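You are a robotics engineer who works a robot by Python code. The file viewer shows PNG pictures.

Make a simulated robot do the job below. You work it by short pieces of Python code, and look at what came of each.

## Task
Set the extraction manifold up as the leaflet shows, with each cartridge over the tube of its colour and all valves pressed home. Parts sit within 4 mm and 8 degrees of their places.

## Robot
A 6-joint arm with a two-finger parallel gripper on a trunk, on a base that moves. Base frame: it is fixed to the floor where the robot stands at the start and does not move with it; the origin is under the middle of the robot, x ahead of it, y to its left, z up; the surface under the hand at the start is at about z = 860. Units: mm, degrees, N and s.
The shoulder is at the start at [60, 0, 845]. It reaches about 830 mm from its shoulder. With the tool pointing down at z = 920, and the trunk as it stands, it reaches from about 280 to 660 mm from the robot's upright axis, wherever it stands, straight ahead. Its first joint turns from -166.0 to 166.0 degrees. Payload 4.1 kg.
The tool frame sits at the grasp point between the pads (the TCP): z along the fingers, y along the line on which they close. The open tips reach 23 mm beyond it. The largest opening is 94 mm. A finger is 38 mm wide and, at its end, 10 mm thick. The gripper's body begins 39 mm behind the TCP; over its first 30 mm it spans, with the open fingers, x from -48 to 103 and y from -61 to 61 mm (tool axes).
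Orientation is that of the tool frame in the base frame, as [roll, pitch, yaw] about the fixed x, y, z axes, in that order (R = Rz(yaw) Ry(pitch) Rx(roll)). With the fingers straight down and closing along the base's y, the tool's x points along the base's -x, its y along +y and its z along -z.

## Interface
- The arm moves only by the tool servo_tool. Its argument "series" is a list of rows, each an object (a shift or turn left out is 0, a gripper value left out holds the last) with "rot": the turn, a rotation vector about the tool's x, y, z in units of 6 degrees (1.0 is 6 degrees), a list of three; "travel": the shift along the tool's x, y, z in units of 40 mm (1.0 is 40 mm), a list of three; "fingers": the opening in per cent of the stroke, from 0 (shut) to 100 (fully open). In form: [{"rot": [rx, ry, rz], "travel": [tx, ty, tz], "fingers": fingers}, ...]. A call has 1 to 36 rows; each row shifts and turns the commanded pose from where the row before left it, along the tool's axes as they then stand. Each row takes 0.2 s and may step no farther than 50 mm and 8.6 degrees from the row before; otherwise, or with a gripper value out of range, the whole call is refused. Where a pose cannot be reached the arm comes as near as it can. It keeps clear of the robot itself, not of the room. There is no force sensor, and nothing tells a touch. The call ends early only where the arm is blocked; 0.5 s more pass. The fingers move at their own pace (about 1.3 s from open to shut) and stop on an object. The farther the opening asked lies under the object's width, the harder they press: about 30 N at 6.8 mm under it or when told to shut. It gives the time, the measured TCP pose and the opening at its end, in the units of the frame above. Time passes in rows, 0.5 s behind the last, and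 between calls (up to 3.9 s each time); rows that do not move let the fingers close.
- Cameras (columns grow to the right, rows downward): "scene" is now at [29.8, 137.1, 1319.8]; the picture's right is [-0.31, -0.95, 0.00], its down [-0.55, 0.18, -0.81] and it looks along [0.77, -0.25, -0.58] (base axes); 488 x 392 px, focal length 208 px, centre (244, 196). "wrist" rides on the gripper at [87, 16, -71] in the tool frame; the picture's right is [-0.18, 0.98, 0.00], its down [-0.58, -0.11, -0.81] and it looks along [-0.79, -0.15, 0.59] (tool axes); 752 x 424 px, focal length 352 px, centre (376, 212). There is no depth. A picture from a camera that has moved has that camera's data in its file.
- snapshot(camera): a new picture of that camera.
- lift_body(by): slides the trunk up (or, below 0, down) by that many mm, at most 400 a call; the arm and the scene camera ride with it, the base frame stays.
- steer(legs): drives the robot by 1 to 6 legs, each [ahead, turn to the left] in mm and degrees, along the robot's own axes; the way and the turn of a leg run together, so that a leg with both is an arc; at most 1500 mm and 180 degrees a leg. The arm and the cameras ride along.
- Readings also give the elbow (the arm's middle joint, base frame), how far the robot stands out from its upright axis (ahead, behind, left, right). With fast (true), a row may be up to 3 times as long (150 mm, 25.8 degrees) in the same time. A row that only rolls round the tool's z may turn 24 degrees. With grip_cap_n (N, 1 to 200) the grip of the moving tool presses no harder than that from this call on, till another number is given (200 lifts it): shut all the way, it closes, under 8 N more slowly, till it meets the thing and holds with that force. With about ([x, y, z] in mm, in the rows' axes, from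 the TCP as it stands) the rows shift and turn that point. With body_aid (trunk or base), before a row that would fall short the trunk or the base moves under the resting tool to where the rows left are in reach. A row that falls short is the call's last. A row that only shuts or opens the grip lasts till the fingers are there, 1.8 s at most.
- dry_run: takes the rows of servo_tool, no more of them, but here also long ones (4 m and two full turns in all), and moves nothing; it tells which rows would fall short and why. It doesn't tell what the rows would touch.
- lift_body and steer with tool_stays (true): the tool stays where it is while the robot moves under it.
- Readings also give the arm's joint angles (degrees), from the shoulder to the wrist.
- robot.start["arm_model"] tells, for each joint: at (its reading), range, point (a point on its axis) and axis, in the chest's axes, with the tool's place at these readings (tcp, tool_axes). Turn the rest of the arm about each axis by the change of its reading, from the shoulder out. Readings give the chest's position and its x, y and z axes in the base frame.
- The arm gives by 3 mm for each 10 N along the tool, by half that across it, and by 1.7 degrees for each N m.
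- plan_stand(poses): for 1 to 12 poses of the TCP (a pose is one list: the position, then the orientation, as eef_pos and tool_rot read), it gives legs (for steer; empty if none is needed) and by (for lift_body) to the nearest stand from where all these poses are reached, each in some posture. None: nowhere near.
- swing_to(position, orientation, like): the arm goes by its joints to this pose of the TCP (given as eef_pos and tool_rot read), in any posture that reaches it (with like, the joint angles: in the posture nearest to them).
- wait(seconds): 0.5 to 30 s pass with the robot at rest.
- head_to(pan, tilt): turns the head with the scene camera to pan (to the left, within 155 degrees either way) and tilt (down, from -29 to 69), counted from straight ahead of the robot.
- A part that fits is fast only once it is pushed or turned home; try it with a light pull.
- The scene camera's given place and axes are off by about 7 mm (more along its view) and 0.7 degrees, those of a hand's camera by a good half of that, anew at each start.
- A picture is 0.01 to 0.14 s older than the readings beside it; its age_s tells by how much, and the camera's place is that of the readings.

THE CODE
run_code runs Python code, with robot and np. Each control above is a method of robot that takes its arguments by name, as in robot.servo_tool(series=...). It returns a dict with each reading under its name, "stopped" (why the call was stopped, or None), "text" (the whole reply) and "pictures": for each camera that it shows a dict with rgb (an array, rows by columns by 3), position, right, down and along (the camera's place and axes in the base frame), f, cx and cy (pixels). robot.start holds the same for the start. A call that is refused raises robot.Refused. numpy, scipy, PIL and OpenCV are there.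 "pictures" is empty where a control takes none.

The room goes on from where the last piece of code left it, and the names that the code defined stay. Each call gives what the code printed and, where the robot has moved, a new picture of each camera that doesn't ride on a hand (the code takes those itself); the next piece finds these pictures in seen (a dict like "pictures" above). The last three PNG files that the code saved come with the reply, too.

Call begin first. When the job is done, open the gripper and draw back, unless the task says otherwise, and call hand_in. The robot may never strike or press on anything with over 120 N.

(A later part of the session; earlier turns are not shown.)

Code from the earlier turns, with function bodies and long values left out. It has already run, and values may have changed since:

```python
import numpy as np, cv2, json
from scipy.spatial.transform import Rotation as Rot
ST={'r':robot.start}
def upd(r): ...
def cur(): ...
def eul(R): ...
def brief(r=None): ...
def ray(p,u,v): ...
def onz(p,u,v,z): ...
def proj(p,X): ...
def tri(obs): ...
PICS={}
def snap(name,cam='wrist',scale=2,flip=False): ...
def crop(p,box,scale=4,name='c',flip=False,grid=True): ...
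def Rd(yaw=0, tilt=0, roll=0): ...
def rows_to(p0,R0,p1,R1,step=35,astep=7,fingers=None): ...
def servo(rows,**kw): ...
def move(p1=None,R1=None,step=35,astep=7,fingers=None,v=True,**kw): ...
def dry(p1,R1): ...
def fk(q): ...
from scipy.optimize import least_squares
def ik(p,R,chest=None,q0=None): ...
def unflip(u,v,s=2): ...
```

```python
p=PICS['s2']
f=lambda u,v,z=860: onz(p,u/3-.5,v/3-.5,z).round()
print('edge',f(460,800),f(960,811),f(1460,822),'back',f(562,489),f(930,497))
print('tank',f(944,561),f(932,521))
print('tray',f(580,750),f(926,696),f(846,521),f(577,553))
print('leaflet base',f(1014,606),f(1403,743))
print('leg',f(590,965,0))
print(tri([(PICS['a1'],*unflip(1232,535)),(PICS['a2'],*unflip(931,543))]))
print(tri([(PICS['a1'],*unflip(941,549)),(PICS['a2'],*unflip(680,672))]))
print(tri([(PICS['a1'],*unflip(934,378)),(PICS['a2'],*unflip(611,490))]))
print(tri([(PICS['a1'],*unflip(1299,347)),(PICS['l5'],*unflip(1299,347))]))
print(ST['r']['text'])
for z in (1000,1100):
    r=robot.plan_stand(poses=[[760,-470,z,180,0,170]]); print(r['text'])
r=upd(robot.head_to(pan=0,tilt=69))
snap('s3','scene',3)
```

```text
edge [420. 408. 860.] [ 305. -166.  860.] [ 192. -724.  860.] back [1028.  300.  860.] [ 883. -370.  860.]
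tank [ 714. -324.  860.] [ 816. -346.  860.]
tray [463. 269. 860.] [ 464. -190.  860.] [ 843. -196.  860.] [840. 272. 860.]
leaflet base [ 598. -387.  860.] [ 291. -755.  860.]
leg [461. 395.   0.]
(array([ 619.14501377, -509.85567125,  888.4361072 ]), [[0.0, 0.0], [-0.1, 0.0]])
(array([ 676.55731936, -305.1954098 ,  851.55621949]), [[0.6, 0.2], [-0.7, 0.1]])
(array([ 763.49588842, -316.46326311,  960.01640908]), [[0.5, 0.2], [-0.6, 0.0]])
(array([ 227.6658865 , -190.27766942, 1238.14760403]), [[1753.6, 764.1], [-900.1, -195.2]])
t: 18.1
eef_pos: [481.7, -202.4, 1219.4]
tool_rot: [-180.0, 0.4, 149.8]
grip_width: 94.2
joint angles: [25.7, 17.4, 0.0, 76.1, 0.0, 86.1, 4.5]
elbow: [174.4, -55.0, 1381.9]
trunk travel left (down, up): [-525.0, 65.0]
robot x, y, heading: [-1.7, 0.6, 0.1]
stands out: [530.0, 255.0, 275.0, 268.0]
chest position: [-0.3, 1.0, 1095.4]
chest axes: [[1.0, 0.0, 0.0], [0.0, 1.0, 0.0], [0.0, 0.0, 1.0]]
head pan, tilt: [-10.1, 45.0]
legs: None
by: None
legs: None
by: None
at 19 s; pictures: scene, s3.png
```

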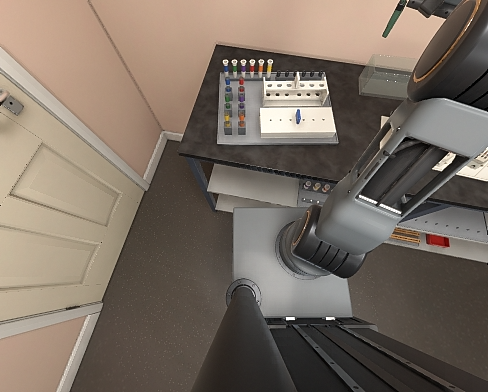

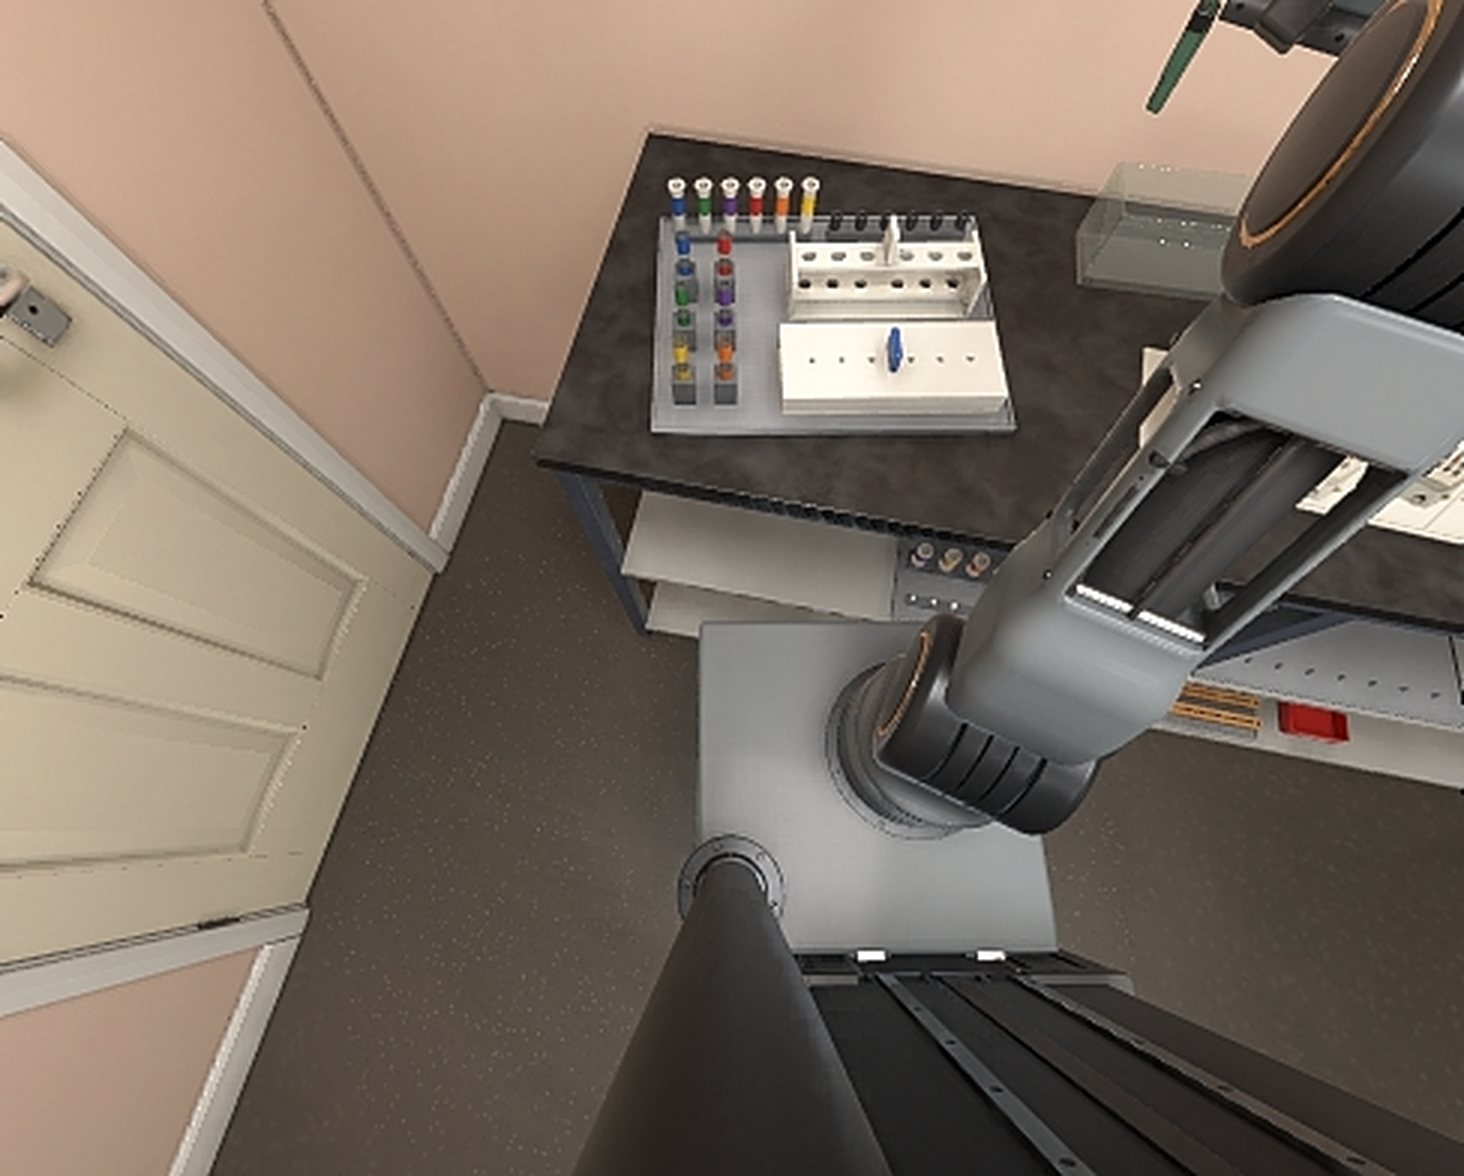

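```python
def ps(P):
    r=robot.plan_stand(poses=[list(map(float,p))+eul(R).tolist() for p,R in P]); return r['text'].replace('\n',' ')
for pos in [(690,-440,1000),(650,-440,1000),(600,-440,1000),(800,-170,920),(760,-170,920),(720,-170,920),(800,200,950),(760,200,950)]:
    print(pos,ps([(pos,Rd(-11))]),'| tilt20',ps([(pos,Rd(-11,20))]))
```

```text
(690, -440, 1000) legs: None by: None | tilt20 legs: [[0.0, -90.0], [225.0, 0.0], [0.0, 75.0]] by: 0.0
(650, -440, 1000) legs: None by: None | tilt20 legs: [[0.0, -90.0], [225.0, 0.0], [0.0, 75.0]] by: 0.0
(600, -440, 1000) legs: [[0.0, -90.0], [225.0, 0.0], [0.0, 75.0]] by: 0.0 | tilt20 legs: [[0.0, -90.0], [225.0, 0.0], [0.0, 75.0]] by: 0.0
(800, -170, 920) legs: None by: None | tilt20 legs: None by: None
(760, -170, 920) legs: None by: None | tilt20 legs: None by: None
(720, -170, 920) legs: None by: None | tilt20 legs: [[0.0, -90.0], [75.0, 0.0], [0.0, 90.0]] by: 0.0
(800, 200, 950) legs: [[0.0, 41.6], [903.1, 0.0], [0.0, -56.6]] by: 0.0 | tilt20 legs: [[0.0, 41.6], [903.1, 0.0], [0.0, -56.6]] by: 0.0
(760, 200, 950) legs: [[0.0, 41.6], [903.1, 0.0], [0.0, -56.6]] by: 0.0 | tilt20 legs: [[0.0, 63.4], [167.7, 0.0], [0.0, -78.4]] by: 0.0
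at 19 s; pictures: scene
```

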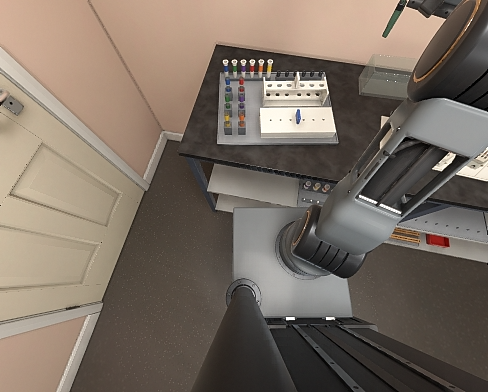

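```python
move([480,-60,1100],Rd(0,0))
for i in range(2):
    servo([{}]); brief()
for i in range(3):
    move([480,-60,1100],Rd(0,0))
for d in ([1,0,0],[1,0,0],[-1,0,0],[-1,0,0],[0,1,0],[0,1,0],[0,-1,0],[0,-1,0],[0,0,1],[0,0,-1]):
    p0,R0=cur(); servo([{'travel':(R0.T@np.array(d)/40).tolist()}]); print(d,(cur()[0]-p0).round(1),ST['r']['tool_rot'])
p=snap('b1',flip=True)
```

```text
move err [-3.9  1.1  1.8] [-0.1  0.  -0.2] | t 21.0 pos [476.1, -58.9, 1101.8] rot [-179.9, 0.0, 179.8] grip 94.2 J [8.0, 12.2, 0.0, 103.4, -0.1, 64.3, -8.0] stop None trunk [-525.0, 65.0]
t 21.2 pos [476.1, -58.9, 1102.0] rot [-180.0, 0.0, 179.8] grip 94.2 J [8.1, 12.2, 0.0, 103.4, 0.0, 64.4, -8.0] stop None trunk [-525.0, 65.0]
t 21.5 pos [476.1, -59.1, 1102.1] rot [-180.0, 0.0, 179.7] grip 94.2 J [8.1, 12.2, 0.0, 103.4, 0.0, 64.4, -8.0] stop None trunk [-525.0, 65.0]
move err [ 1.4  0.8 -0.6] [-0.1  0.1  0.2] | t 22.0 pos [481.4, -59.2, 1099.4] rot [-179.9, -0.1, -179.8] grip 94.2 J [8.0, 13.2, 0.0, 102.4, 0.0, 64.4, -8.3] stop None trunk [-525.0, 65.0]
move err [ 0.9 -0.2 -0.4] [-0.1 -0.   0.2] | t 22.5 pos [480.9, -60.2, 1099.6] rot [-179.9, 0.0, -179.8] grip 94.2 J [8.2, 13.0, 0.0, 102.6, 0.0, 64.3, -8.5] stop None trunk [-525.0, 65.0]
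move err [0.4 0.1 0.4] [ 0.5 -0.  -0.2] | t 23.0 pos [480.4, -59.9, 1100.4] rot [179.5, 0.0, 179.8] grip 94.2 J [8.4, 12.7, 0.0, 102.8, 0.6, 64.4, -8.5] stop None trunk [-525.0, 65.0]
[1, 0, 0] [ 0.2 -0.1  0.3] [179.5, 0.0, 179.8]
[1, 0, 0] [ 0.9 -0.7  1. ] [179.5, 0.0, 179.8]
[-1, 0, 0] [-0.7  1.2 -0.3] [179.5, 0.0, 179.8]
[-1, 0, 0] [ 0.1 -0.4 -1. ] [179.5, 0.0, 179.8]
[0, 1, 0] [-1.5  1.1 -0.6] [179.5, 0.0, 179.8]
[0, 1, 0] [0.6 0.3 0.5] [179.5, 0.0, 179.8]
[0, -1, 0] [ 0.9 -1.2 -1. ] [179.5, 0.0, 179.8]
[0, -1, 0] [ 0.  -1.   0.4] [179.5, 0.0, 179.8]
[0, 0, 1] [-0.8  1.1  2.2] [179.5, 0.0, 179.8]
[0, 0, -1] [-0.2 -1.2 -1.8] [179.5, 0.0, 179.8]
at 28 s; pictures: scene, b1.png
```

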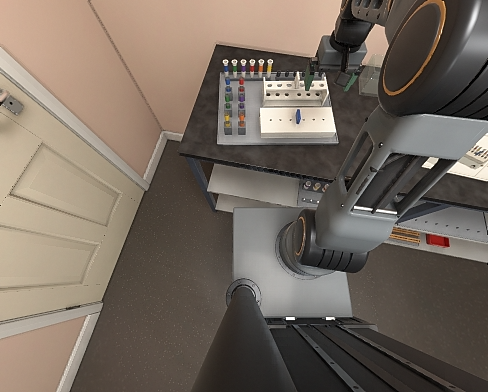

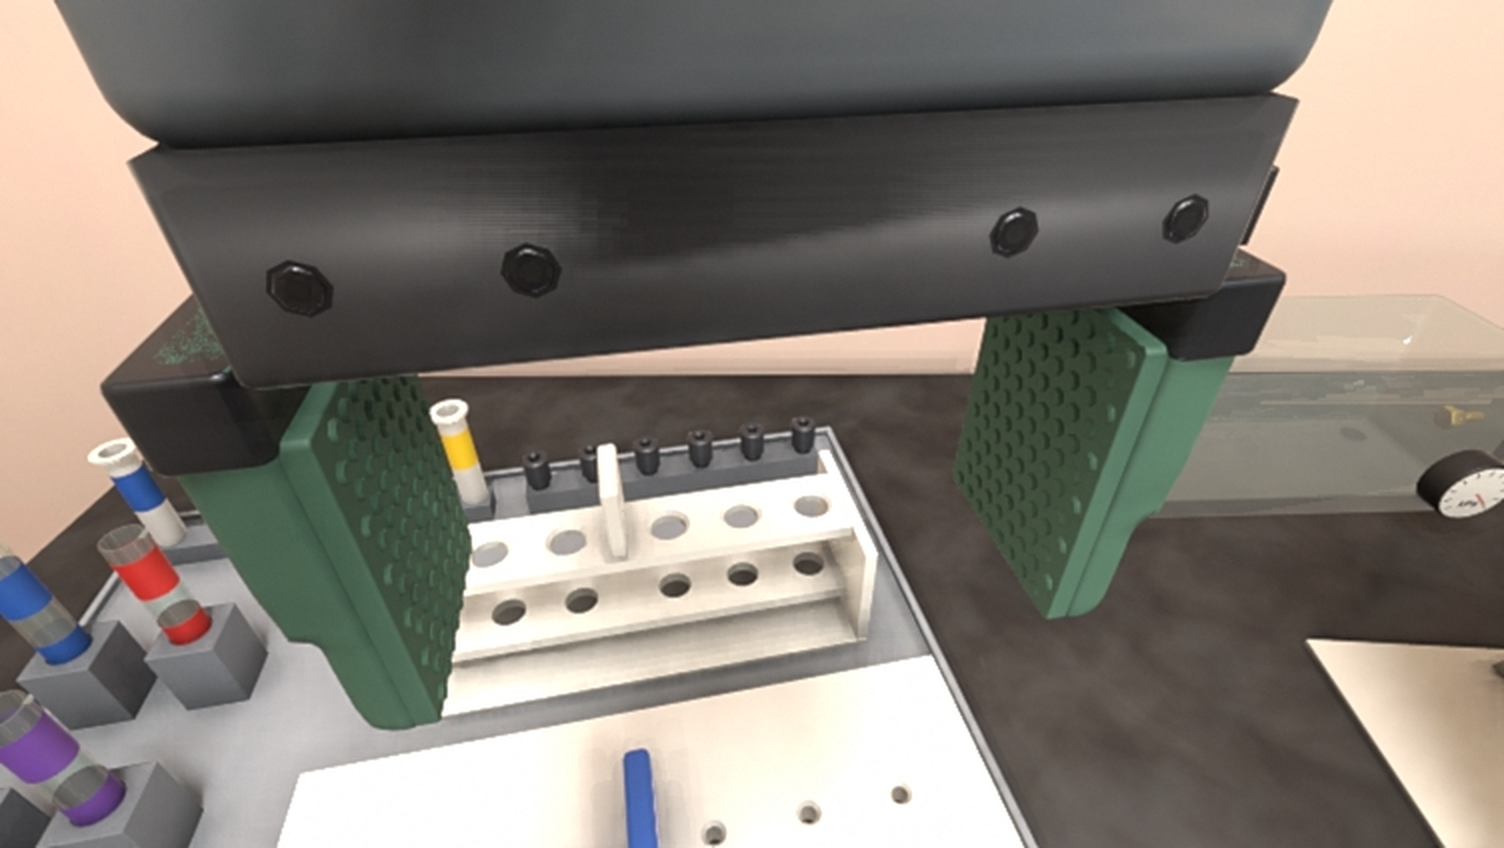

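```python
CMD={'p':np.array([480.4,-59.9,1100.4]),'R':Rd(0,0)}
CMD['p'],CMD['R']=cur()
def go(p1=None,R1=None,step=35,astep=7,fingers=None,v=True,pad=0,**kw):
    p0,R0=CMD['p'],CMD['R']
    p1=p0 if p1 is None else np.array(p1,float); R1=R0 if R1 is None else R1
    r=servo(rows_to(p0,R0,p1,R1,step,astep,fingers)+[{}]*pad,**kw)
    CMD['p'],CMD['R']=p1,R1
    p,R=cur()
    if 'short' in r['text'] : print(r['text'])
    if v: print('go',p1.round(1),'err',(p-p1).round(1),Rot.from_matrix(R@R1.T).as_rotvec(degrees=True).round(1),'grip',r['grip_width'],'J',r['joint angles'],'t',r['t'],'chest',r['chest position'])
    return r
_snap=snap
def snap(name,cam='wrist',scale=2,flip=True):
    p=_snap(name,cam,scale,flip and cam=='wrist'); p['cmd']=(CMD['p'].copy(),CMD['R'].copy()); return p
for nm,pos,R in [('b2',[460,-50,1050],Rd(10,-10)),('b3',[520,-130,1060],Rd(40,-10)),('b4',[520,60,1060],Rd(-30,-10))]:
    print(ik(pos,R))
    go(pos,R,pad=1); snap(nm)
```

```text
(array([  6.1,  18.3, 105.3,  -3. ,  66.1, -14.6]), np.float64(0.0))
go [ 460.  -50. 1050.] err [-2.4 -0.1 -1.4] [-0.3 -0.1 -0. ] grip 94.2 J [5.8, 17.9, 0.0, 105.6, -3.3, 66.0, -14.1] t 28.8 chest [-0.4, 1.1, 1095.4]
(array([ 13. ,  28.2,  88.5,  -8.5,  69.5, -49.5]), np.float64(0.0))
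go [ 520. -130. 1060.] err [-1.9 -0.6  2.3] [ 0.1 -0.2  0.3] grip 94.2 J [12.8, 27.7, 0.0, 88.8, -8.5, 69.6, -49.6] t 30.5 chest [-0.3, 0.8, 1095.4]
(array([-5.1, 26.8, 90.6,  6.1, 70.8, 32.7]), np.float64(0.0))
go [ 520.   60. 1060.] err [ 1.3  1.3 -0.2] [0.2 0.1 0.1] grip 94.2 J [-5.3, 26.9, 0.0, 90.2, 6.2, 71.4, 32.8] t 33.1 chest [-0.2, 1.1, 1095.4]
at 33 s; pictures: scene, b2.png, b3.png, b4.png
```

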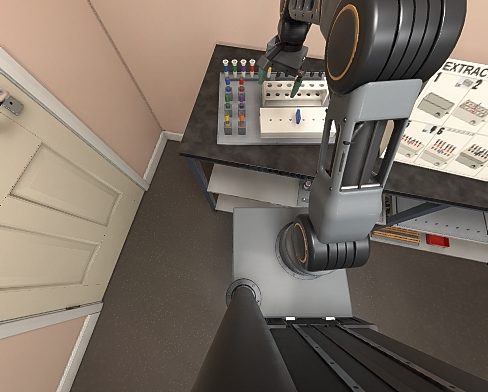

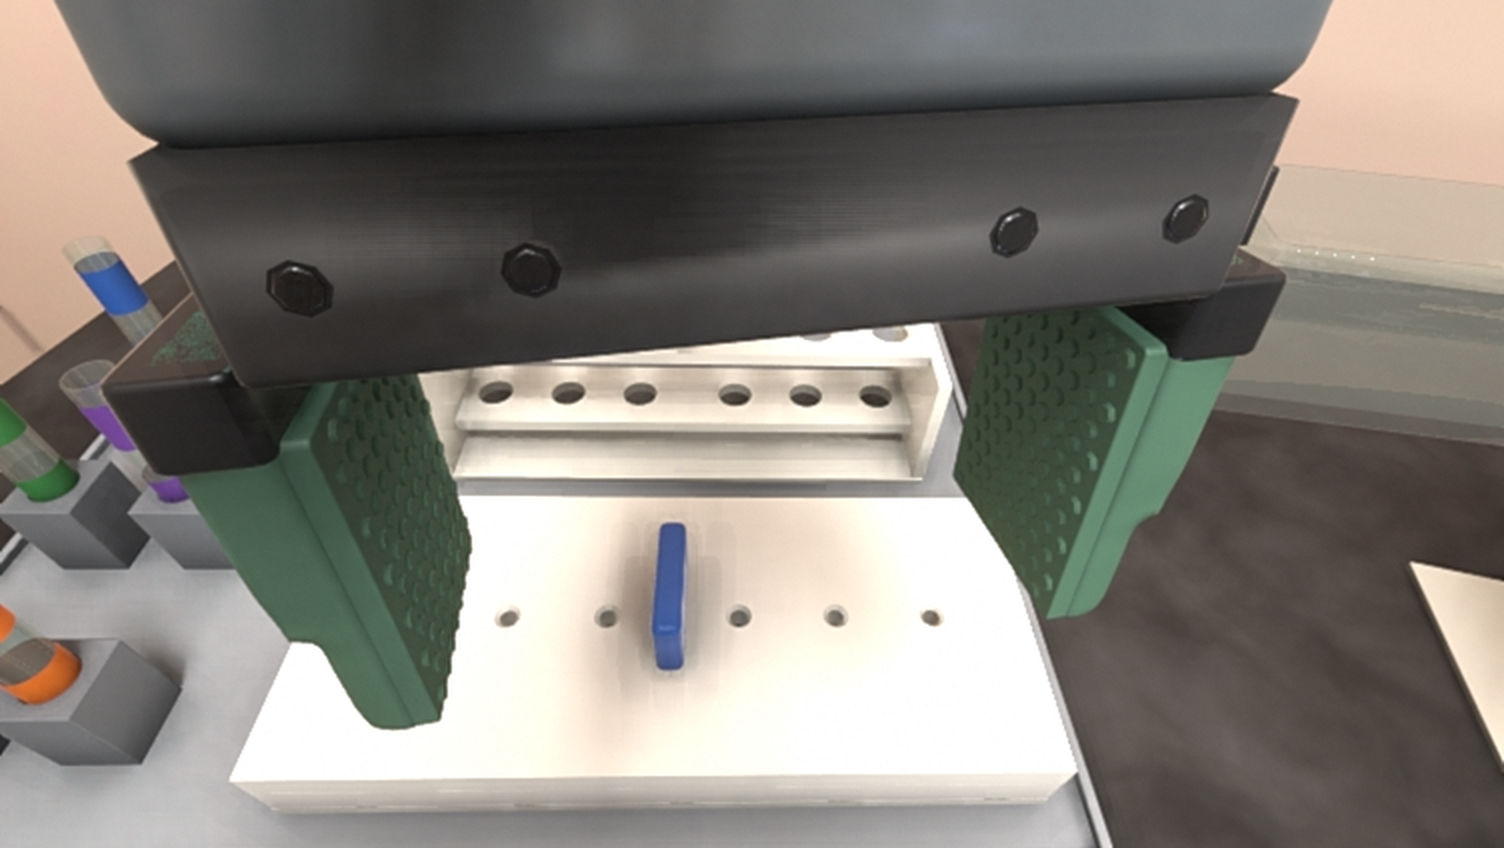

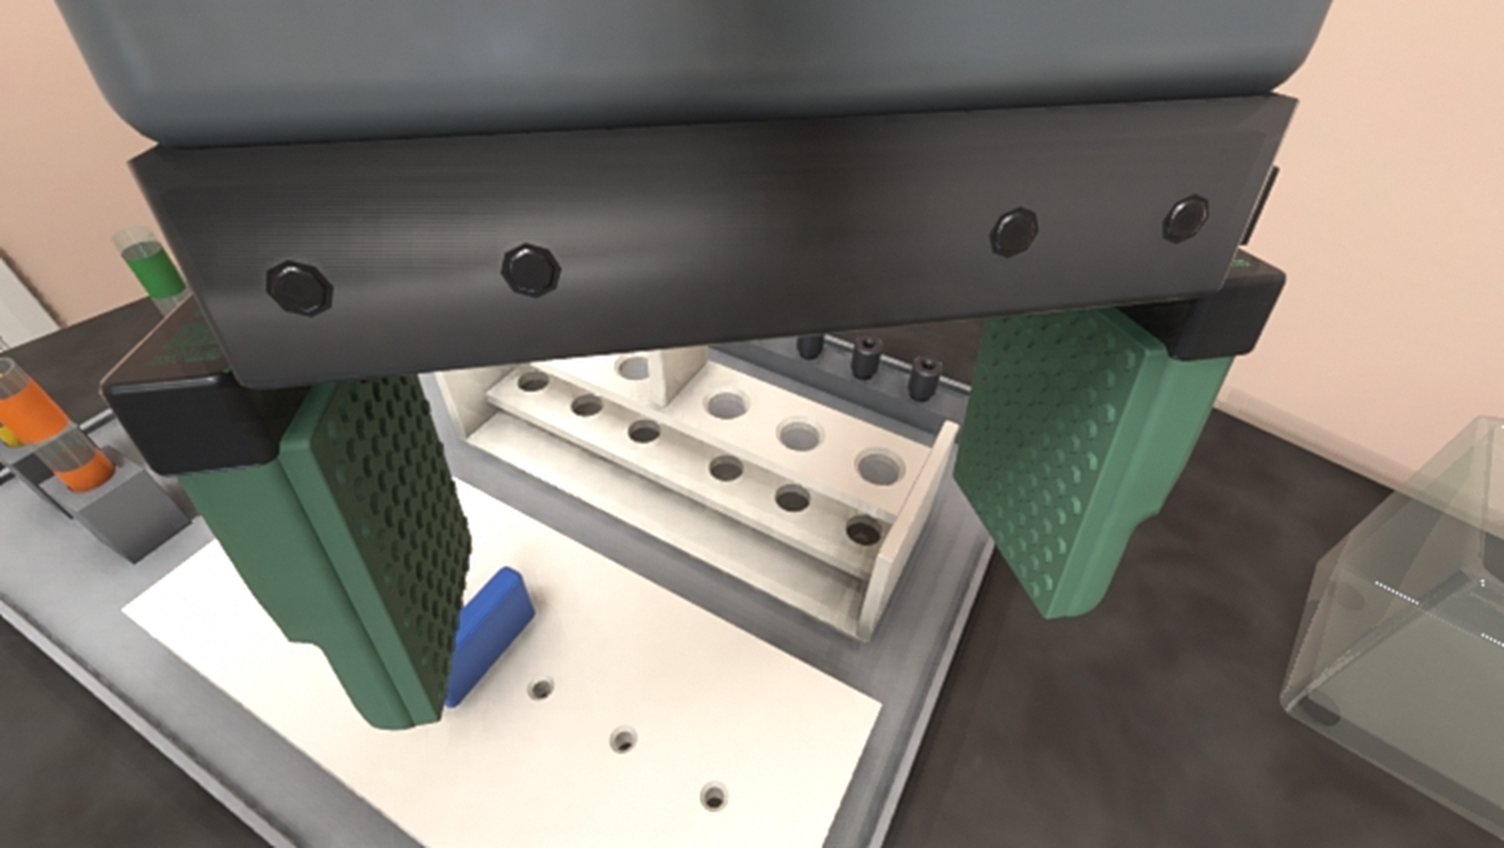

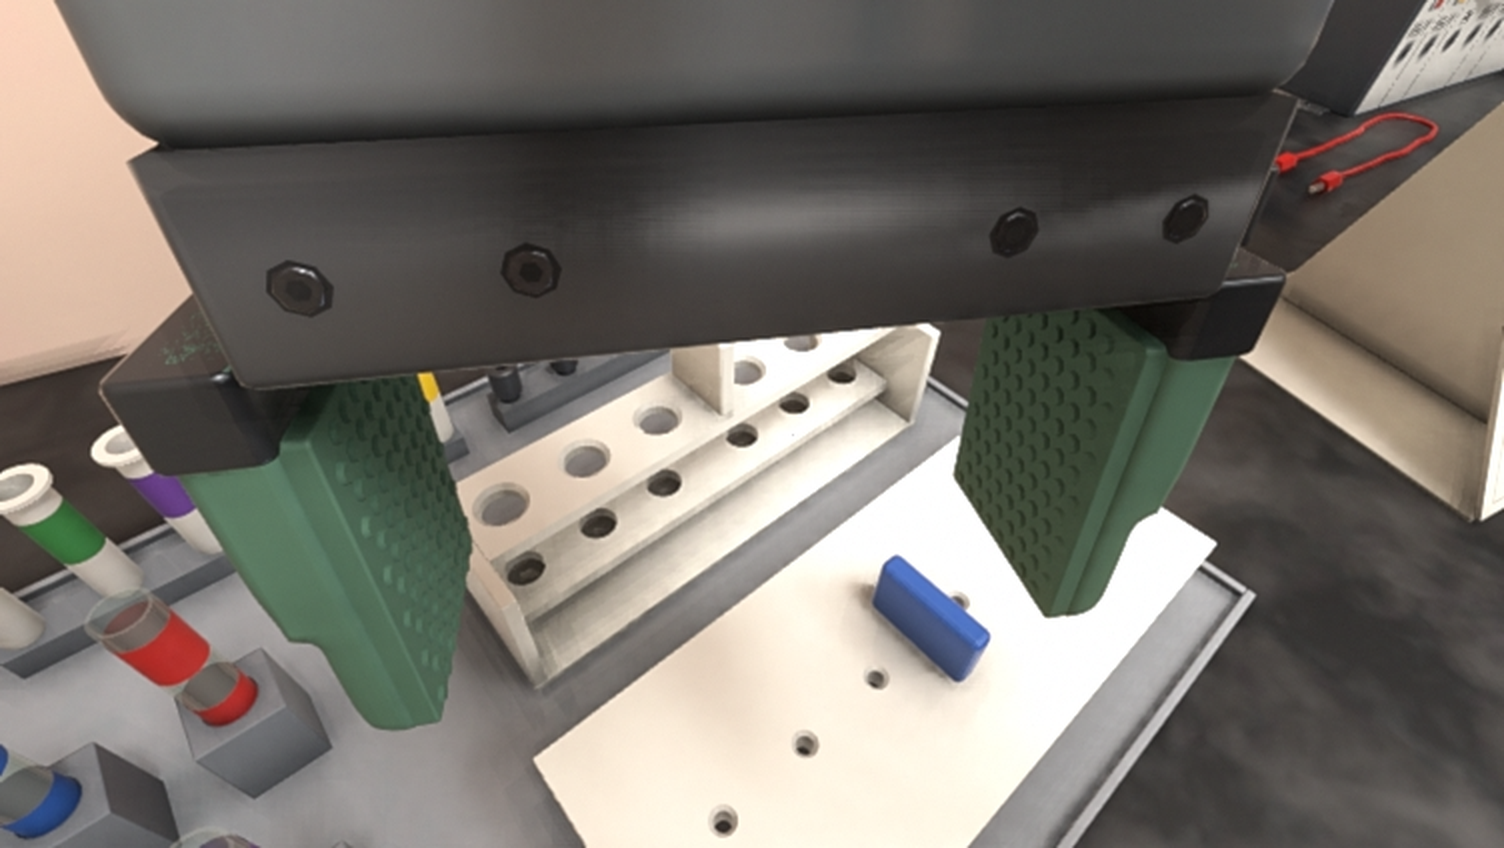

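```python
OBS={
'a1':dict(L1=(387,821),L2=(459,807),L3=(531,793),L4=(624,776),L5=(690,762),L6=(756,750),U3=(532,568),U4=(609,557),U5=(663,549),U6=(716,541),M2=(488,618),M3=(543,609),M4=(615,599),M5=(666,591),M6=(717,583),LBL=(338,732),LBR=(795,655),LF=(1092,647),V1=(514,497),V3=(602,485),V4=(644,479),V5=(686,474),V6=(728,468),G=(1236,535),TR=(755,470)),
'b1':dict(L4=(714,833),L5=(808,813),L6=(901,794),U2=(489,553),U3=(567,542),U4=(669,526),U5=(741,516),U6=(811,506),M2=(509,612),M3=(581,600),M4=(674,585),M5=(742,574),M6=(808,563),LBL=(299,773),LBR=(933,656),LF=(1307,640),V1=(535,456),V3=(645,442),V4=(699,435),V5=(751,428),V6=(803,421),G=(1474,490),TR=(829,428),C6=(449,410),C1=(113,451)),
'b2':dict(L2=(508,617),L3=(607,617),L4=(739,616),L5=(835,616),L6=(931,617),M1=(496,392),M2=(568,393),M3=(640,393),M4=(734,394),M5=(805,395),M6=(875,396),LFL=(230,778),LFR=(1076,770),LF=(1409,562)),
'b3':dict(L4=(540,688),L5=(623,740),L6=(713,797),U4=(726,405),U5=(801,436),U6=(880,468),M1=(533,381),M2=(586,405),M3=(644,431),M4=(725,468),M5=(792,498),M6=(862,530),LBR=(881,707),LFL=(123,609),V5=(868,342),V6=(928,363)),
'b4':dict(L1=(723,821),L2=(805,744),L3=(876,678),U1=(501,507),U2=(585,459),U3=(657,420),M1=(526,569),M2=(598,523),M3=(664,483),M4=(741,435),M5=(793,403),M6=(842,373),LBL=(534,761),LFR=(1216,544),V1=(502,368)),
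'a2':dict(LF=(857,721),G=(931,543),V6=(334,729),V5=(269,767),V4=(201,808)),
}
def campose(p): return np.array(p['position'],float), np.stack([p['right'],p['down'],p['along']],1)
# nominal mount
L=[]
for k,p in PICS.items():
    if p['rgb'].shape[1]==752:
        c,C=campose(p); t,R=p['tcp']; L.append(np.r_[R.T@(c-t),Rot.from_matrix(R.T@C).as_rotvec()])
L=np.array(L); print(L.mean(0),L.std(0))
HE0=(L.mean(0)[:3],Rot.from_rotvec(L.mean(0)[3:]).as_matrix())
F=352.3
def rv(v): return Rot.from_rotvec(v,degrees=True).as_matrix()
def pr(c,C,X):
    d=(np.asarray(X,float)-c)@C
    return np.stack([375.5+F*d[...,0]/d[...,2],211.5+F*d[...,1]/d[...,2]],-1)
def ba(OBS,spx=0.5,sp=0.6,sr=0.2):
    ims=list(OBS); cnt={}
    for k in ims:
        for n in OBS[k]: cnt.setdefault(n,[]).append(k)
    names=[n for n in cnt if len(cnt[n])>1]
    X0=np.array([tri([(PICS[k],*unflip(*OBS[k][n])) for k in cnt[n]])[0] for n in names])
    def un(x): return x[:6],x[6:6+6*len(ims)].reshape(-1,6),x[6+6*len(ims):].reshape(-1,3)
    def f(x):
        h,D,X=un(x); out=[h[:3]/3,h[3:]/0.4,(D[:,:3]/sp).ravel(),(D[:,3:]/sr).ravel()]
        for i,k in enumerate(ims):
            t,R=PICS[k]['tcp']; t=t+D[i,:3]; R=rv(D[i,3:])@R
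            c=t+R@(HE0[0]+h[:3]); C=R@rv(h[3:])@HE0[1]
            ns=[n for n in OBS[k] if n in names]
            out.append(((pr(c,C,X[[names.index(n) for n in ns]])-np.array([unflip(*OBS[k][n]) for n in ns]))/spx).ravel())
        return np.concatenate(out)
    s=least_squares(f,np.r_[np.zeros(6+6*len(ims)),X0.ravel()],loss='soft_l1',f_scale=2)
    h,D,X=un(s.x); cov=np.linalg.inv(s.jac.T@s.jac)
    print('HE',h.round(2),'sd',np.sqrt(np.diag(cov))[:6].round(2),'rms',np.sqrt(np.mean(s.fun[6+6*len(ims):]**2))*spx)
    for i,k in enumerate(ims):
        e=''
        if 'cmd' in PICS[k]: e=(PICS[k]['cmd'][0]-PICS[k]['tcp'][0]).round(1)
        print(k,D[i].round(2),e)
    return h,dict(zip(names,X)),dict(zip(ims,D))
h,XX,DD=ba(OBS)
for n in sorted(XX): print(n,XX[n].round(1))
```

```text
[ 86.94751799  16.73612875 -72.1441926   -0.67690742  -0.81633205
   1.6119094 ] [1.08238151 0.65163255 1.03548461 0.00175425 0.00157118 0.00132033]
HE [-0.34 -0.63 -0.29  0.99 -0.56  0.32] sd [1.59 1.57 2.58 0.3  0.29 0.27] rms 0.9798724378143874
a1 [-0.42  0.25  0.08 -0.02  0.08 -0.  ] 
b1 [-0.38  0.65  1.37  0.11 -0.11  0.1 ] 
b2 [ 0.03  0.08  0.64 -0.07 -0.04 -0.15] [2.4 0.1 1.4]
b3 [ 0.53 -0.21 -0.59 -0.2   0.2  -0.13] [ 1.9  0.6 -2.3]
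b4 [-0.1  -0.06  0.18  0.02 -0.26 -0.33] [-1.3 -1.3  0.2]
a2 [  0.36  -0.73 -11.71  -1.34   0.08   0.61] 
G [ 610.5 -504.4  913.5]
L1 [517.1  65.2 893.4]
L2 [516.6  29.  896.3]
L3 [516.6  -7.3 897.3]
L4 [516.9 -56.  898.6]
L5 [517.5 -92.1 898.6]
L6 [ 517.1 -128.6  900. ]
LBL [571.4 102.5 896.9]
LBR [ 571.7 -164.5  902.9]
LF [ 565.9 -374.6  870. ]
LFL [461.  101.7 894.7]
LFR [ 461.6 -164.1  902.3]
M1 [647.5  66.6 886.6]
M2 [647.9  30.4 887.2]
M3 [648.4  -5.9 887.8]
M4 [648.6 -54.1 888.7]
M5 [648.9 -90.6 889.3]
M6 [ 647.8 -126.6  891.4]
TR [ 783.6 -178.9  877.8]
U2 [647.9  31.  930.3]
U3 [648.4  -4.9 929.8]
U4 [647.3 -54.2 932.2]
U5 [649.8 -90.3 930.4]
U6 [ 650.3 -126.5  931. ]
V1 [753.1  20.  902.5]
V3 [748.1 -48.1 909.7]
V4 [683.5 -74.9 960.9]
V5 [ 682.1 -101.8  965. ]
V6 [ 681.5 -128.9  966.7]
at 33 s; pictures: none, as the robot has not moved
```

```python
OBS['a2']=dict(LF=(857,721),G=(931,543),V5=(334,729),V4=(269,767),V3=(201,808))
print(L.round(2)[:,:3])
def ba(OBS,spx=0.4,sp=0.6,sr=0.2,freeF=False):
    global F
    ims=list(OBS); cnt={}
    for k in ims:
        for n in OBS[k]: cnt.setdefault(n,[]).append(k)
    names=[n for n in cnt if len(cnt[n])>1]
    X0=np.array([tri([(PICS[k],*unflip(*OBS[k][n])) for k in cnt[n]])[0] for n in names])
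    def un(x): return x[:6],x[6:6+6*len(ims)].reshape(-1,6),x[6+6*len(ims):].reshape(-1,3)
    def f(x,show=False):
        h,D,X=un(x); out=[h[:3]/3,h[3:]/0.4,(D[:,:3]/sp).ravel(),(D[:,3:]/sr).ravel()]
        for i,k in enumerate(ims):
            c,C=campose(PICS[k]); C=rv(D[i,3:])@C; R=C@HE0[1].T
            c=c+D[i,:3]+R@h[:3]; C=R@rv(h[3:])@HE0[1]
            ns=[n for n in OBS[k] if n in names]
            e=(pr(c,C,X[[names.index(n) for n in ns]])-np.array([unflip(*OBS[k][n]) for n in ns]))
            if show: print(k,[(n,x.round(1).tolist()) for n,x in zip(ns,e) if np.abs(x).max()>0.8])
            out.append((e/spx).ravel())
        return np.concatenate(out)
    s=least_squares(f,np.r_[np.zeros(6+6*len(ims)),X0.ravel()],loss='soft_l1',f_scale=2)
    h,D,X=un(s.x); cov=np.linalg.inv(s.jac.T@s.jac); f(s.x,True)
    print('HE',h.round(2),'sd',np.sqrt(np.diag(cov))[:6].round(2),'rms',np.sqrt(np.mean(s.fun[6+6*len(ims):]**2))*spx)
    for i,k in enumerate(ims): print(k,D[i].round(2))
    return h,dict(zip(names,X)),dict(zip(ims,D))
h,XX,DD=ba(OBS)
for n in sorted(XX): print(n,XX[n].round(1))
```

```text
[[ 86.58  16.85 -73.06]
 [ 86.54  17.44 -71.01]
 [ 87.38  17.19 -71.2 ]
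 [ 87.58  16.02 -72.91]
 [ 86.64  16.27 -72.53]
 [ 87.73  16.51 -70.89]
 [ 87.54  16.87 -72.61]
 [ 88.06  17.92 -71.55]
 [ 86.95  15.97 -74.11]
 [ 83.89  17.27 -70.89]
 [ 87.54  15.79 -72.82]]
a1 [('M5', [-0.9, -0.1]), ('M6', [-0.9, -0.3]), ('LBR', [-1.0, -0.3]), ('V5', [1.1, 0.2]), ('V6', [7.1, -1.8])]
b1 [('V1', [-0.0, -1.7]), ('V5', [-0.4, 1.0]), ('V6', [-0.2, 3.5])]
b2 []
b3 [('V5', [-22.5, -7.6])]
b4 []
a2 [('G', [-1.5, 0.1]), ('V5', [1.3, -1.0])]
HE [ 0.31 -4.69  0.07 -0.15 -0.05 -0.26] sd [1.6  1.61 2.58 0.23 0.23 0.3 ] rms 1.8361174860394276
a1 [ 0.65 -1.26 -0.42  0.02 -0.19 -0.09]
b1 [ 0.18 -0.35  0.24 -0.05 -0.19 -0.1 ]
b2 [ 0.1   1.42 -0.41  0.04  0.18 -0.  ]
b3 [-0.29 -0.23 -0.02  0.04  0.13 -0.07]
b4 [ 0.02  0.04 -0.09  0.02 -0.04  0.02]
a2 [-0.67  0.51  0.79 -0.07  0.23  0.36]
G [ 611.2 -499.4  903.3]
L1 [513.5  67.9 892.6]
L2 [513.4  31.8 895.2]
L3 [513.9  -4.6 895.1]
L4 [514.4 -53.5 896.1]
L5 [515.2 -89.7 895.5]
L6 [ 515.2 -126.2  896.1]
LBL [567.7 105.7 896. ]
LBR [ 570.7 -162.1  896.8]
LF [ 563.5 -367.1  864.9]
LFL [457.4 105.4 894.7]
LFR [ 461.  -164.5  894.7]
M1 [645.   70.8 883.7]
M2 [645.7  34.6 883.7]
M3 [646.5  -2.  883.6]
M4 [647.2 -50.4 883.5]
M5 [647.9 -87.  883.3]
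M6 [ 647.2 -123.3  884.7]
TR [ 782.8 -174.   870.6]
U2 [645.4  34.2 927.7]
U3 [646.2  -1.7 926.5]
U4 [646.5 -51.2 927. ]
U5 [649.2 -87.4 924.7]
U6 [ 649.9 -123.9  924.7]
V1 [751.8  24.9 898.2]
V3 [733.8 -44.4 914.7]
V4 [734.7 -76.6 914.9]
V5 [ 732.2 -108.6  918.4]
V6 [ 679.5 -126.4  961.4]
at 33 s; pictures: none, as the robot has not moved
```

```python
del OBS['b3']['V5'],OBS['b3']['V6']
OBS['b3'].update(V4=(868,342),V5=(928,363))
h,XX,DD=ba(OBS)
for n in sorted(XX): print(n,XX[n].round(1))
```

```text
a1 []
b1 [('V1', [-0.1, -1.3])]
b2 []
b3 []
b4 []
a2 []
HE [-2.45 -3.77  1.57 -0.2  -0.02 -0.05] sd [1.54 1.41 2.66 0.21 0.22 0.27] rms 0.2345467745934803
a1 [ 0.42 -0.41 -0.22 -0.02 -0.13 -0.13]
b1 [ 0.49 -0.45  0.05 -0.04 -0.04 -0.02]
b2 [ 0.09  0.94 -0.45  0.11  0.13  0.07]
b3 [-0.33 -0.2   0.07  0.01  0.07  0.07]
b4 [-0.28  0.06  0.01 -0.04  0.    0.01]
a2 [-0.37  0.21  0.57  0.01  0.02 -0.02]
G [ 615.  -504.1  897.3]
L1 [514.7  67.7 893.8]
L2 [514.6  31.8 895.9]
L3 [515.   -4.2 895.8]
L4 [515.3 -52.7 896.9]
L5 [516.  -88.5 896.1]
L6 [ 516.  -124.6  896.6]
LBL [568.5 104.8 897.1]
LBR [ 570.8 -160.2  897.5]
LF [ 567.2 -370.3  858.9]
LFL [459.2 104.5 895.7]
LFR [ 462.  -161.9  895.8]
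M1 [644.6  70.  884.8]
M2 [645.2  34.2 884.8]
M3 [645.9  -2.  884.6]
M4 [646.5 -49.9 884.6]
M5 [647.1 -86.1 884.3]
M6 [ 646.3 -121.9  885.6]
TR [ 789.5 -175.2  864. ]
U2 [645.2  33.8 928. ]
U3 [645.9  -1.8 926.8]
U4 [645.5 -50.8 928. ]
U5 [648.1 -86.5 925.7]
U6 [ 648.9 -122.5  925.6]
V1 [750.4  24.1 899. ]
V3 [752.2 -43.7 899.4]
V4 [751.5 -77.3 901. ]
V5 [ 753.  -111.4  900.1]
V6 [ 755.4 -146.2  898.8]
at 33 s; pictures: none, as the robot has not moved
```

```python
HE=h.copy()
go([400,0,1150],Rd(0,0))
go([250,-250,1180],Rd(0,0))
print(ik([-20,-480,1050],Rd(50,-15)))
go([-20,-400,1150],Rd(20,0))
go([-20,-480,1050],Rd(50,-15))
print(ST['r']['text'])
snap('u1')
```

```text
go [ 400.    0. 1150.] err [-2.1  0.2 -0.3] [-0.1 -0.1 -0. ] grip 94.2 J [-0.1, -4.9, 0.0, 114.9, -0.1, 69.9, 0.0] t 34.5 chest [0.2, 1.1, 1095.3]
go [ 250. -250. 1180.] err [-3.1  0.8 -0.3] [-0.  -0.1  0. ] grip 94.2 J [53.1, -10.8, 0.0, 115.4, 0.0, 75.4, -53.2] t 36.8 chest [-0.3, 1.2, 1095.4]
(array([  96.4,   21.2,  101.8,  -11.7,   45.1, -139.1]), np.float64(0.0))
go [ -20. -400. 1150.] err [-0.1  0.   0. ] [0. 0. 0.] grip 94.2 J [101.4, 7.6, 0.0, 100.8, 0.0, 71.7, -121.4] t 39.0 chest [-0.2, 1.0, 1095.4]
go [ -20. -480. 1050.] err [1.6 0.7 2.1] [-0.  -0.2 -0. ] grip 94.2 J [96.4, 20.5, 0.0, 102.0, -11.3, 45.3, -139.3] t 40.4 chest [-0.4, 1.3, 1095.4]
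t: 40.4
eef_pos: [-18.4, -479.3, 1052.1]
tool_rot: [-179.8, -14.9, -130.1]
grip_width: 94.2
joint angles: [96.4, 20.5, 0.0, 102.0, -11.3, 45.3, -139.3]
elbow: [42.1, -142.4, 1371.4]
joints allow a turn about the tool's z of: [310.0, -30.0]
trunk travel left (down, up): [-525.0, 65.0]
robot x, y, heading: [-1.7, 0.6, 0.1]
stands out: [255.0, 255.0, 277.0, 542.0]
chest position: [-0.4, 1.3, 1095.4]
chest axes: [[1.0, 0.0, 0.0001], [0.0, 1.0, -0.0004], [-0.0001, 0.0004, 1.0]]
head pan, tilt: [-0.1, 68.8]
at 40 s; pictures: scene, u1.png
```

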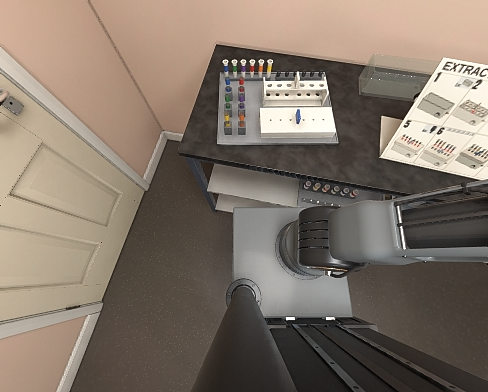

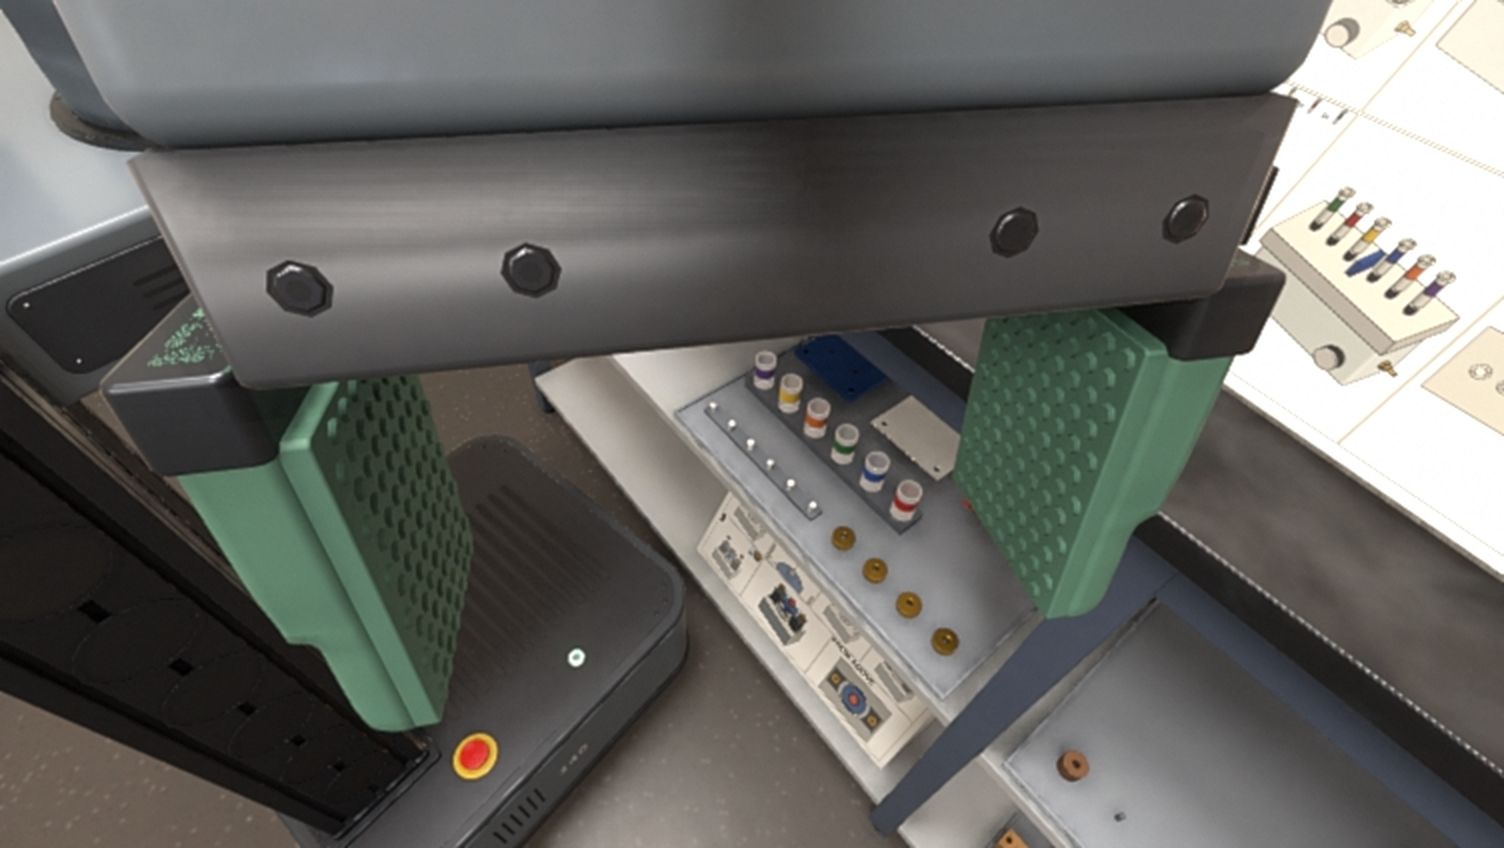

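```python
go([60,-450,950],Rd(50,-25))
snap('u2')
go([0,-400,950],Rd(60,-25))
snap('u3')
```

```text
go [  60. -450.  950.] err [ 1.7 -1.2  3.8] [-0.   0.1  0.1] grip 94.2 J [82.8, 25.2, 0.0, 118.1, -45.1, 26.2, -93.7] t 41.7 chest [-0.6, 1.0, 1095.4]
go [   0. -400.  950.] err [ 1.3 -1.4  0.4] [-0.1 -0.2  0.1] grip 94.2 J [93.6, 17.8, 0.0, 130.9, -52.5, 13.6, -104.2] t 42.7 chest [-0.2, 0.8, 1095.4]
at 43 s; pictures: scene, u2.png, u3.png
```

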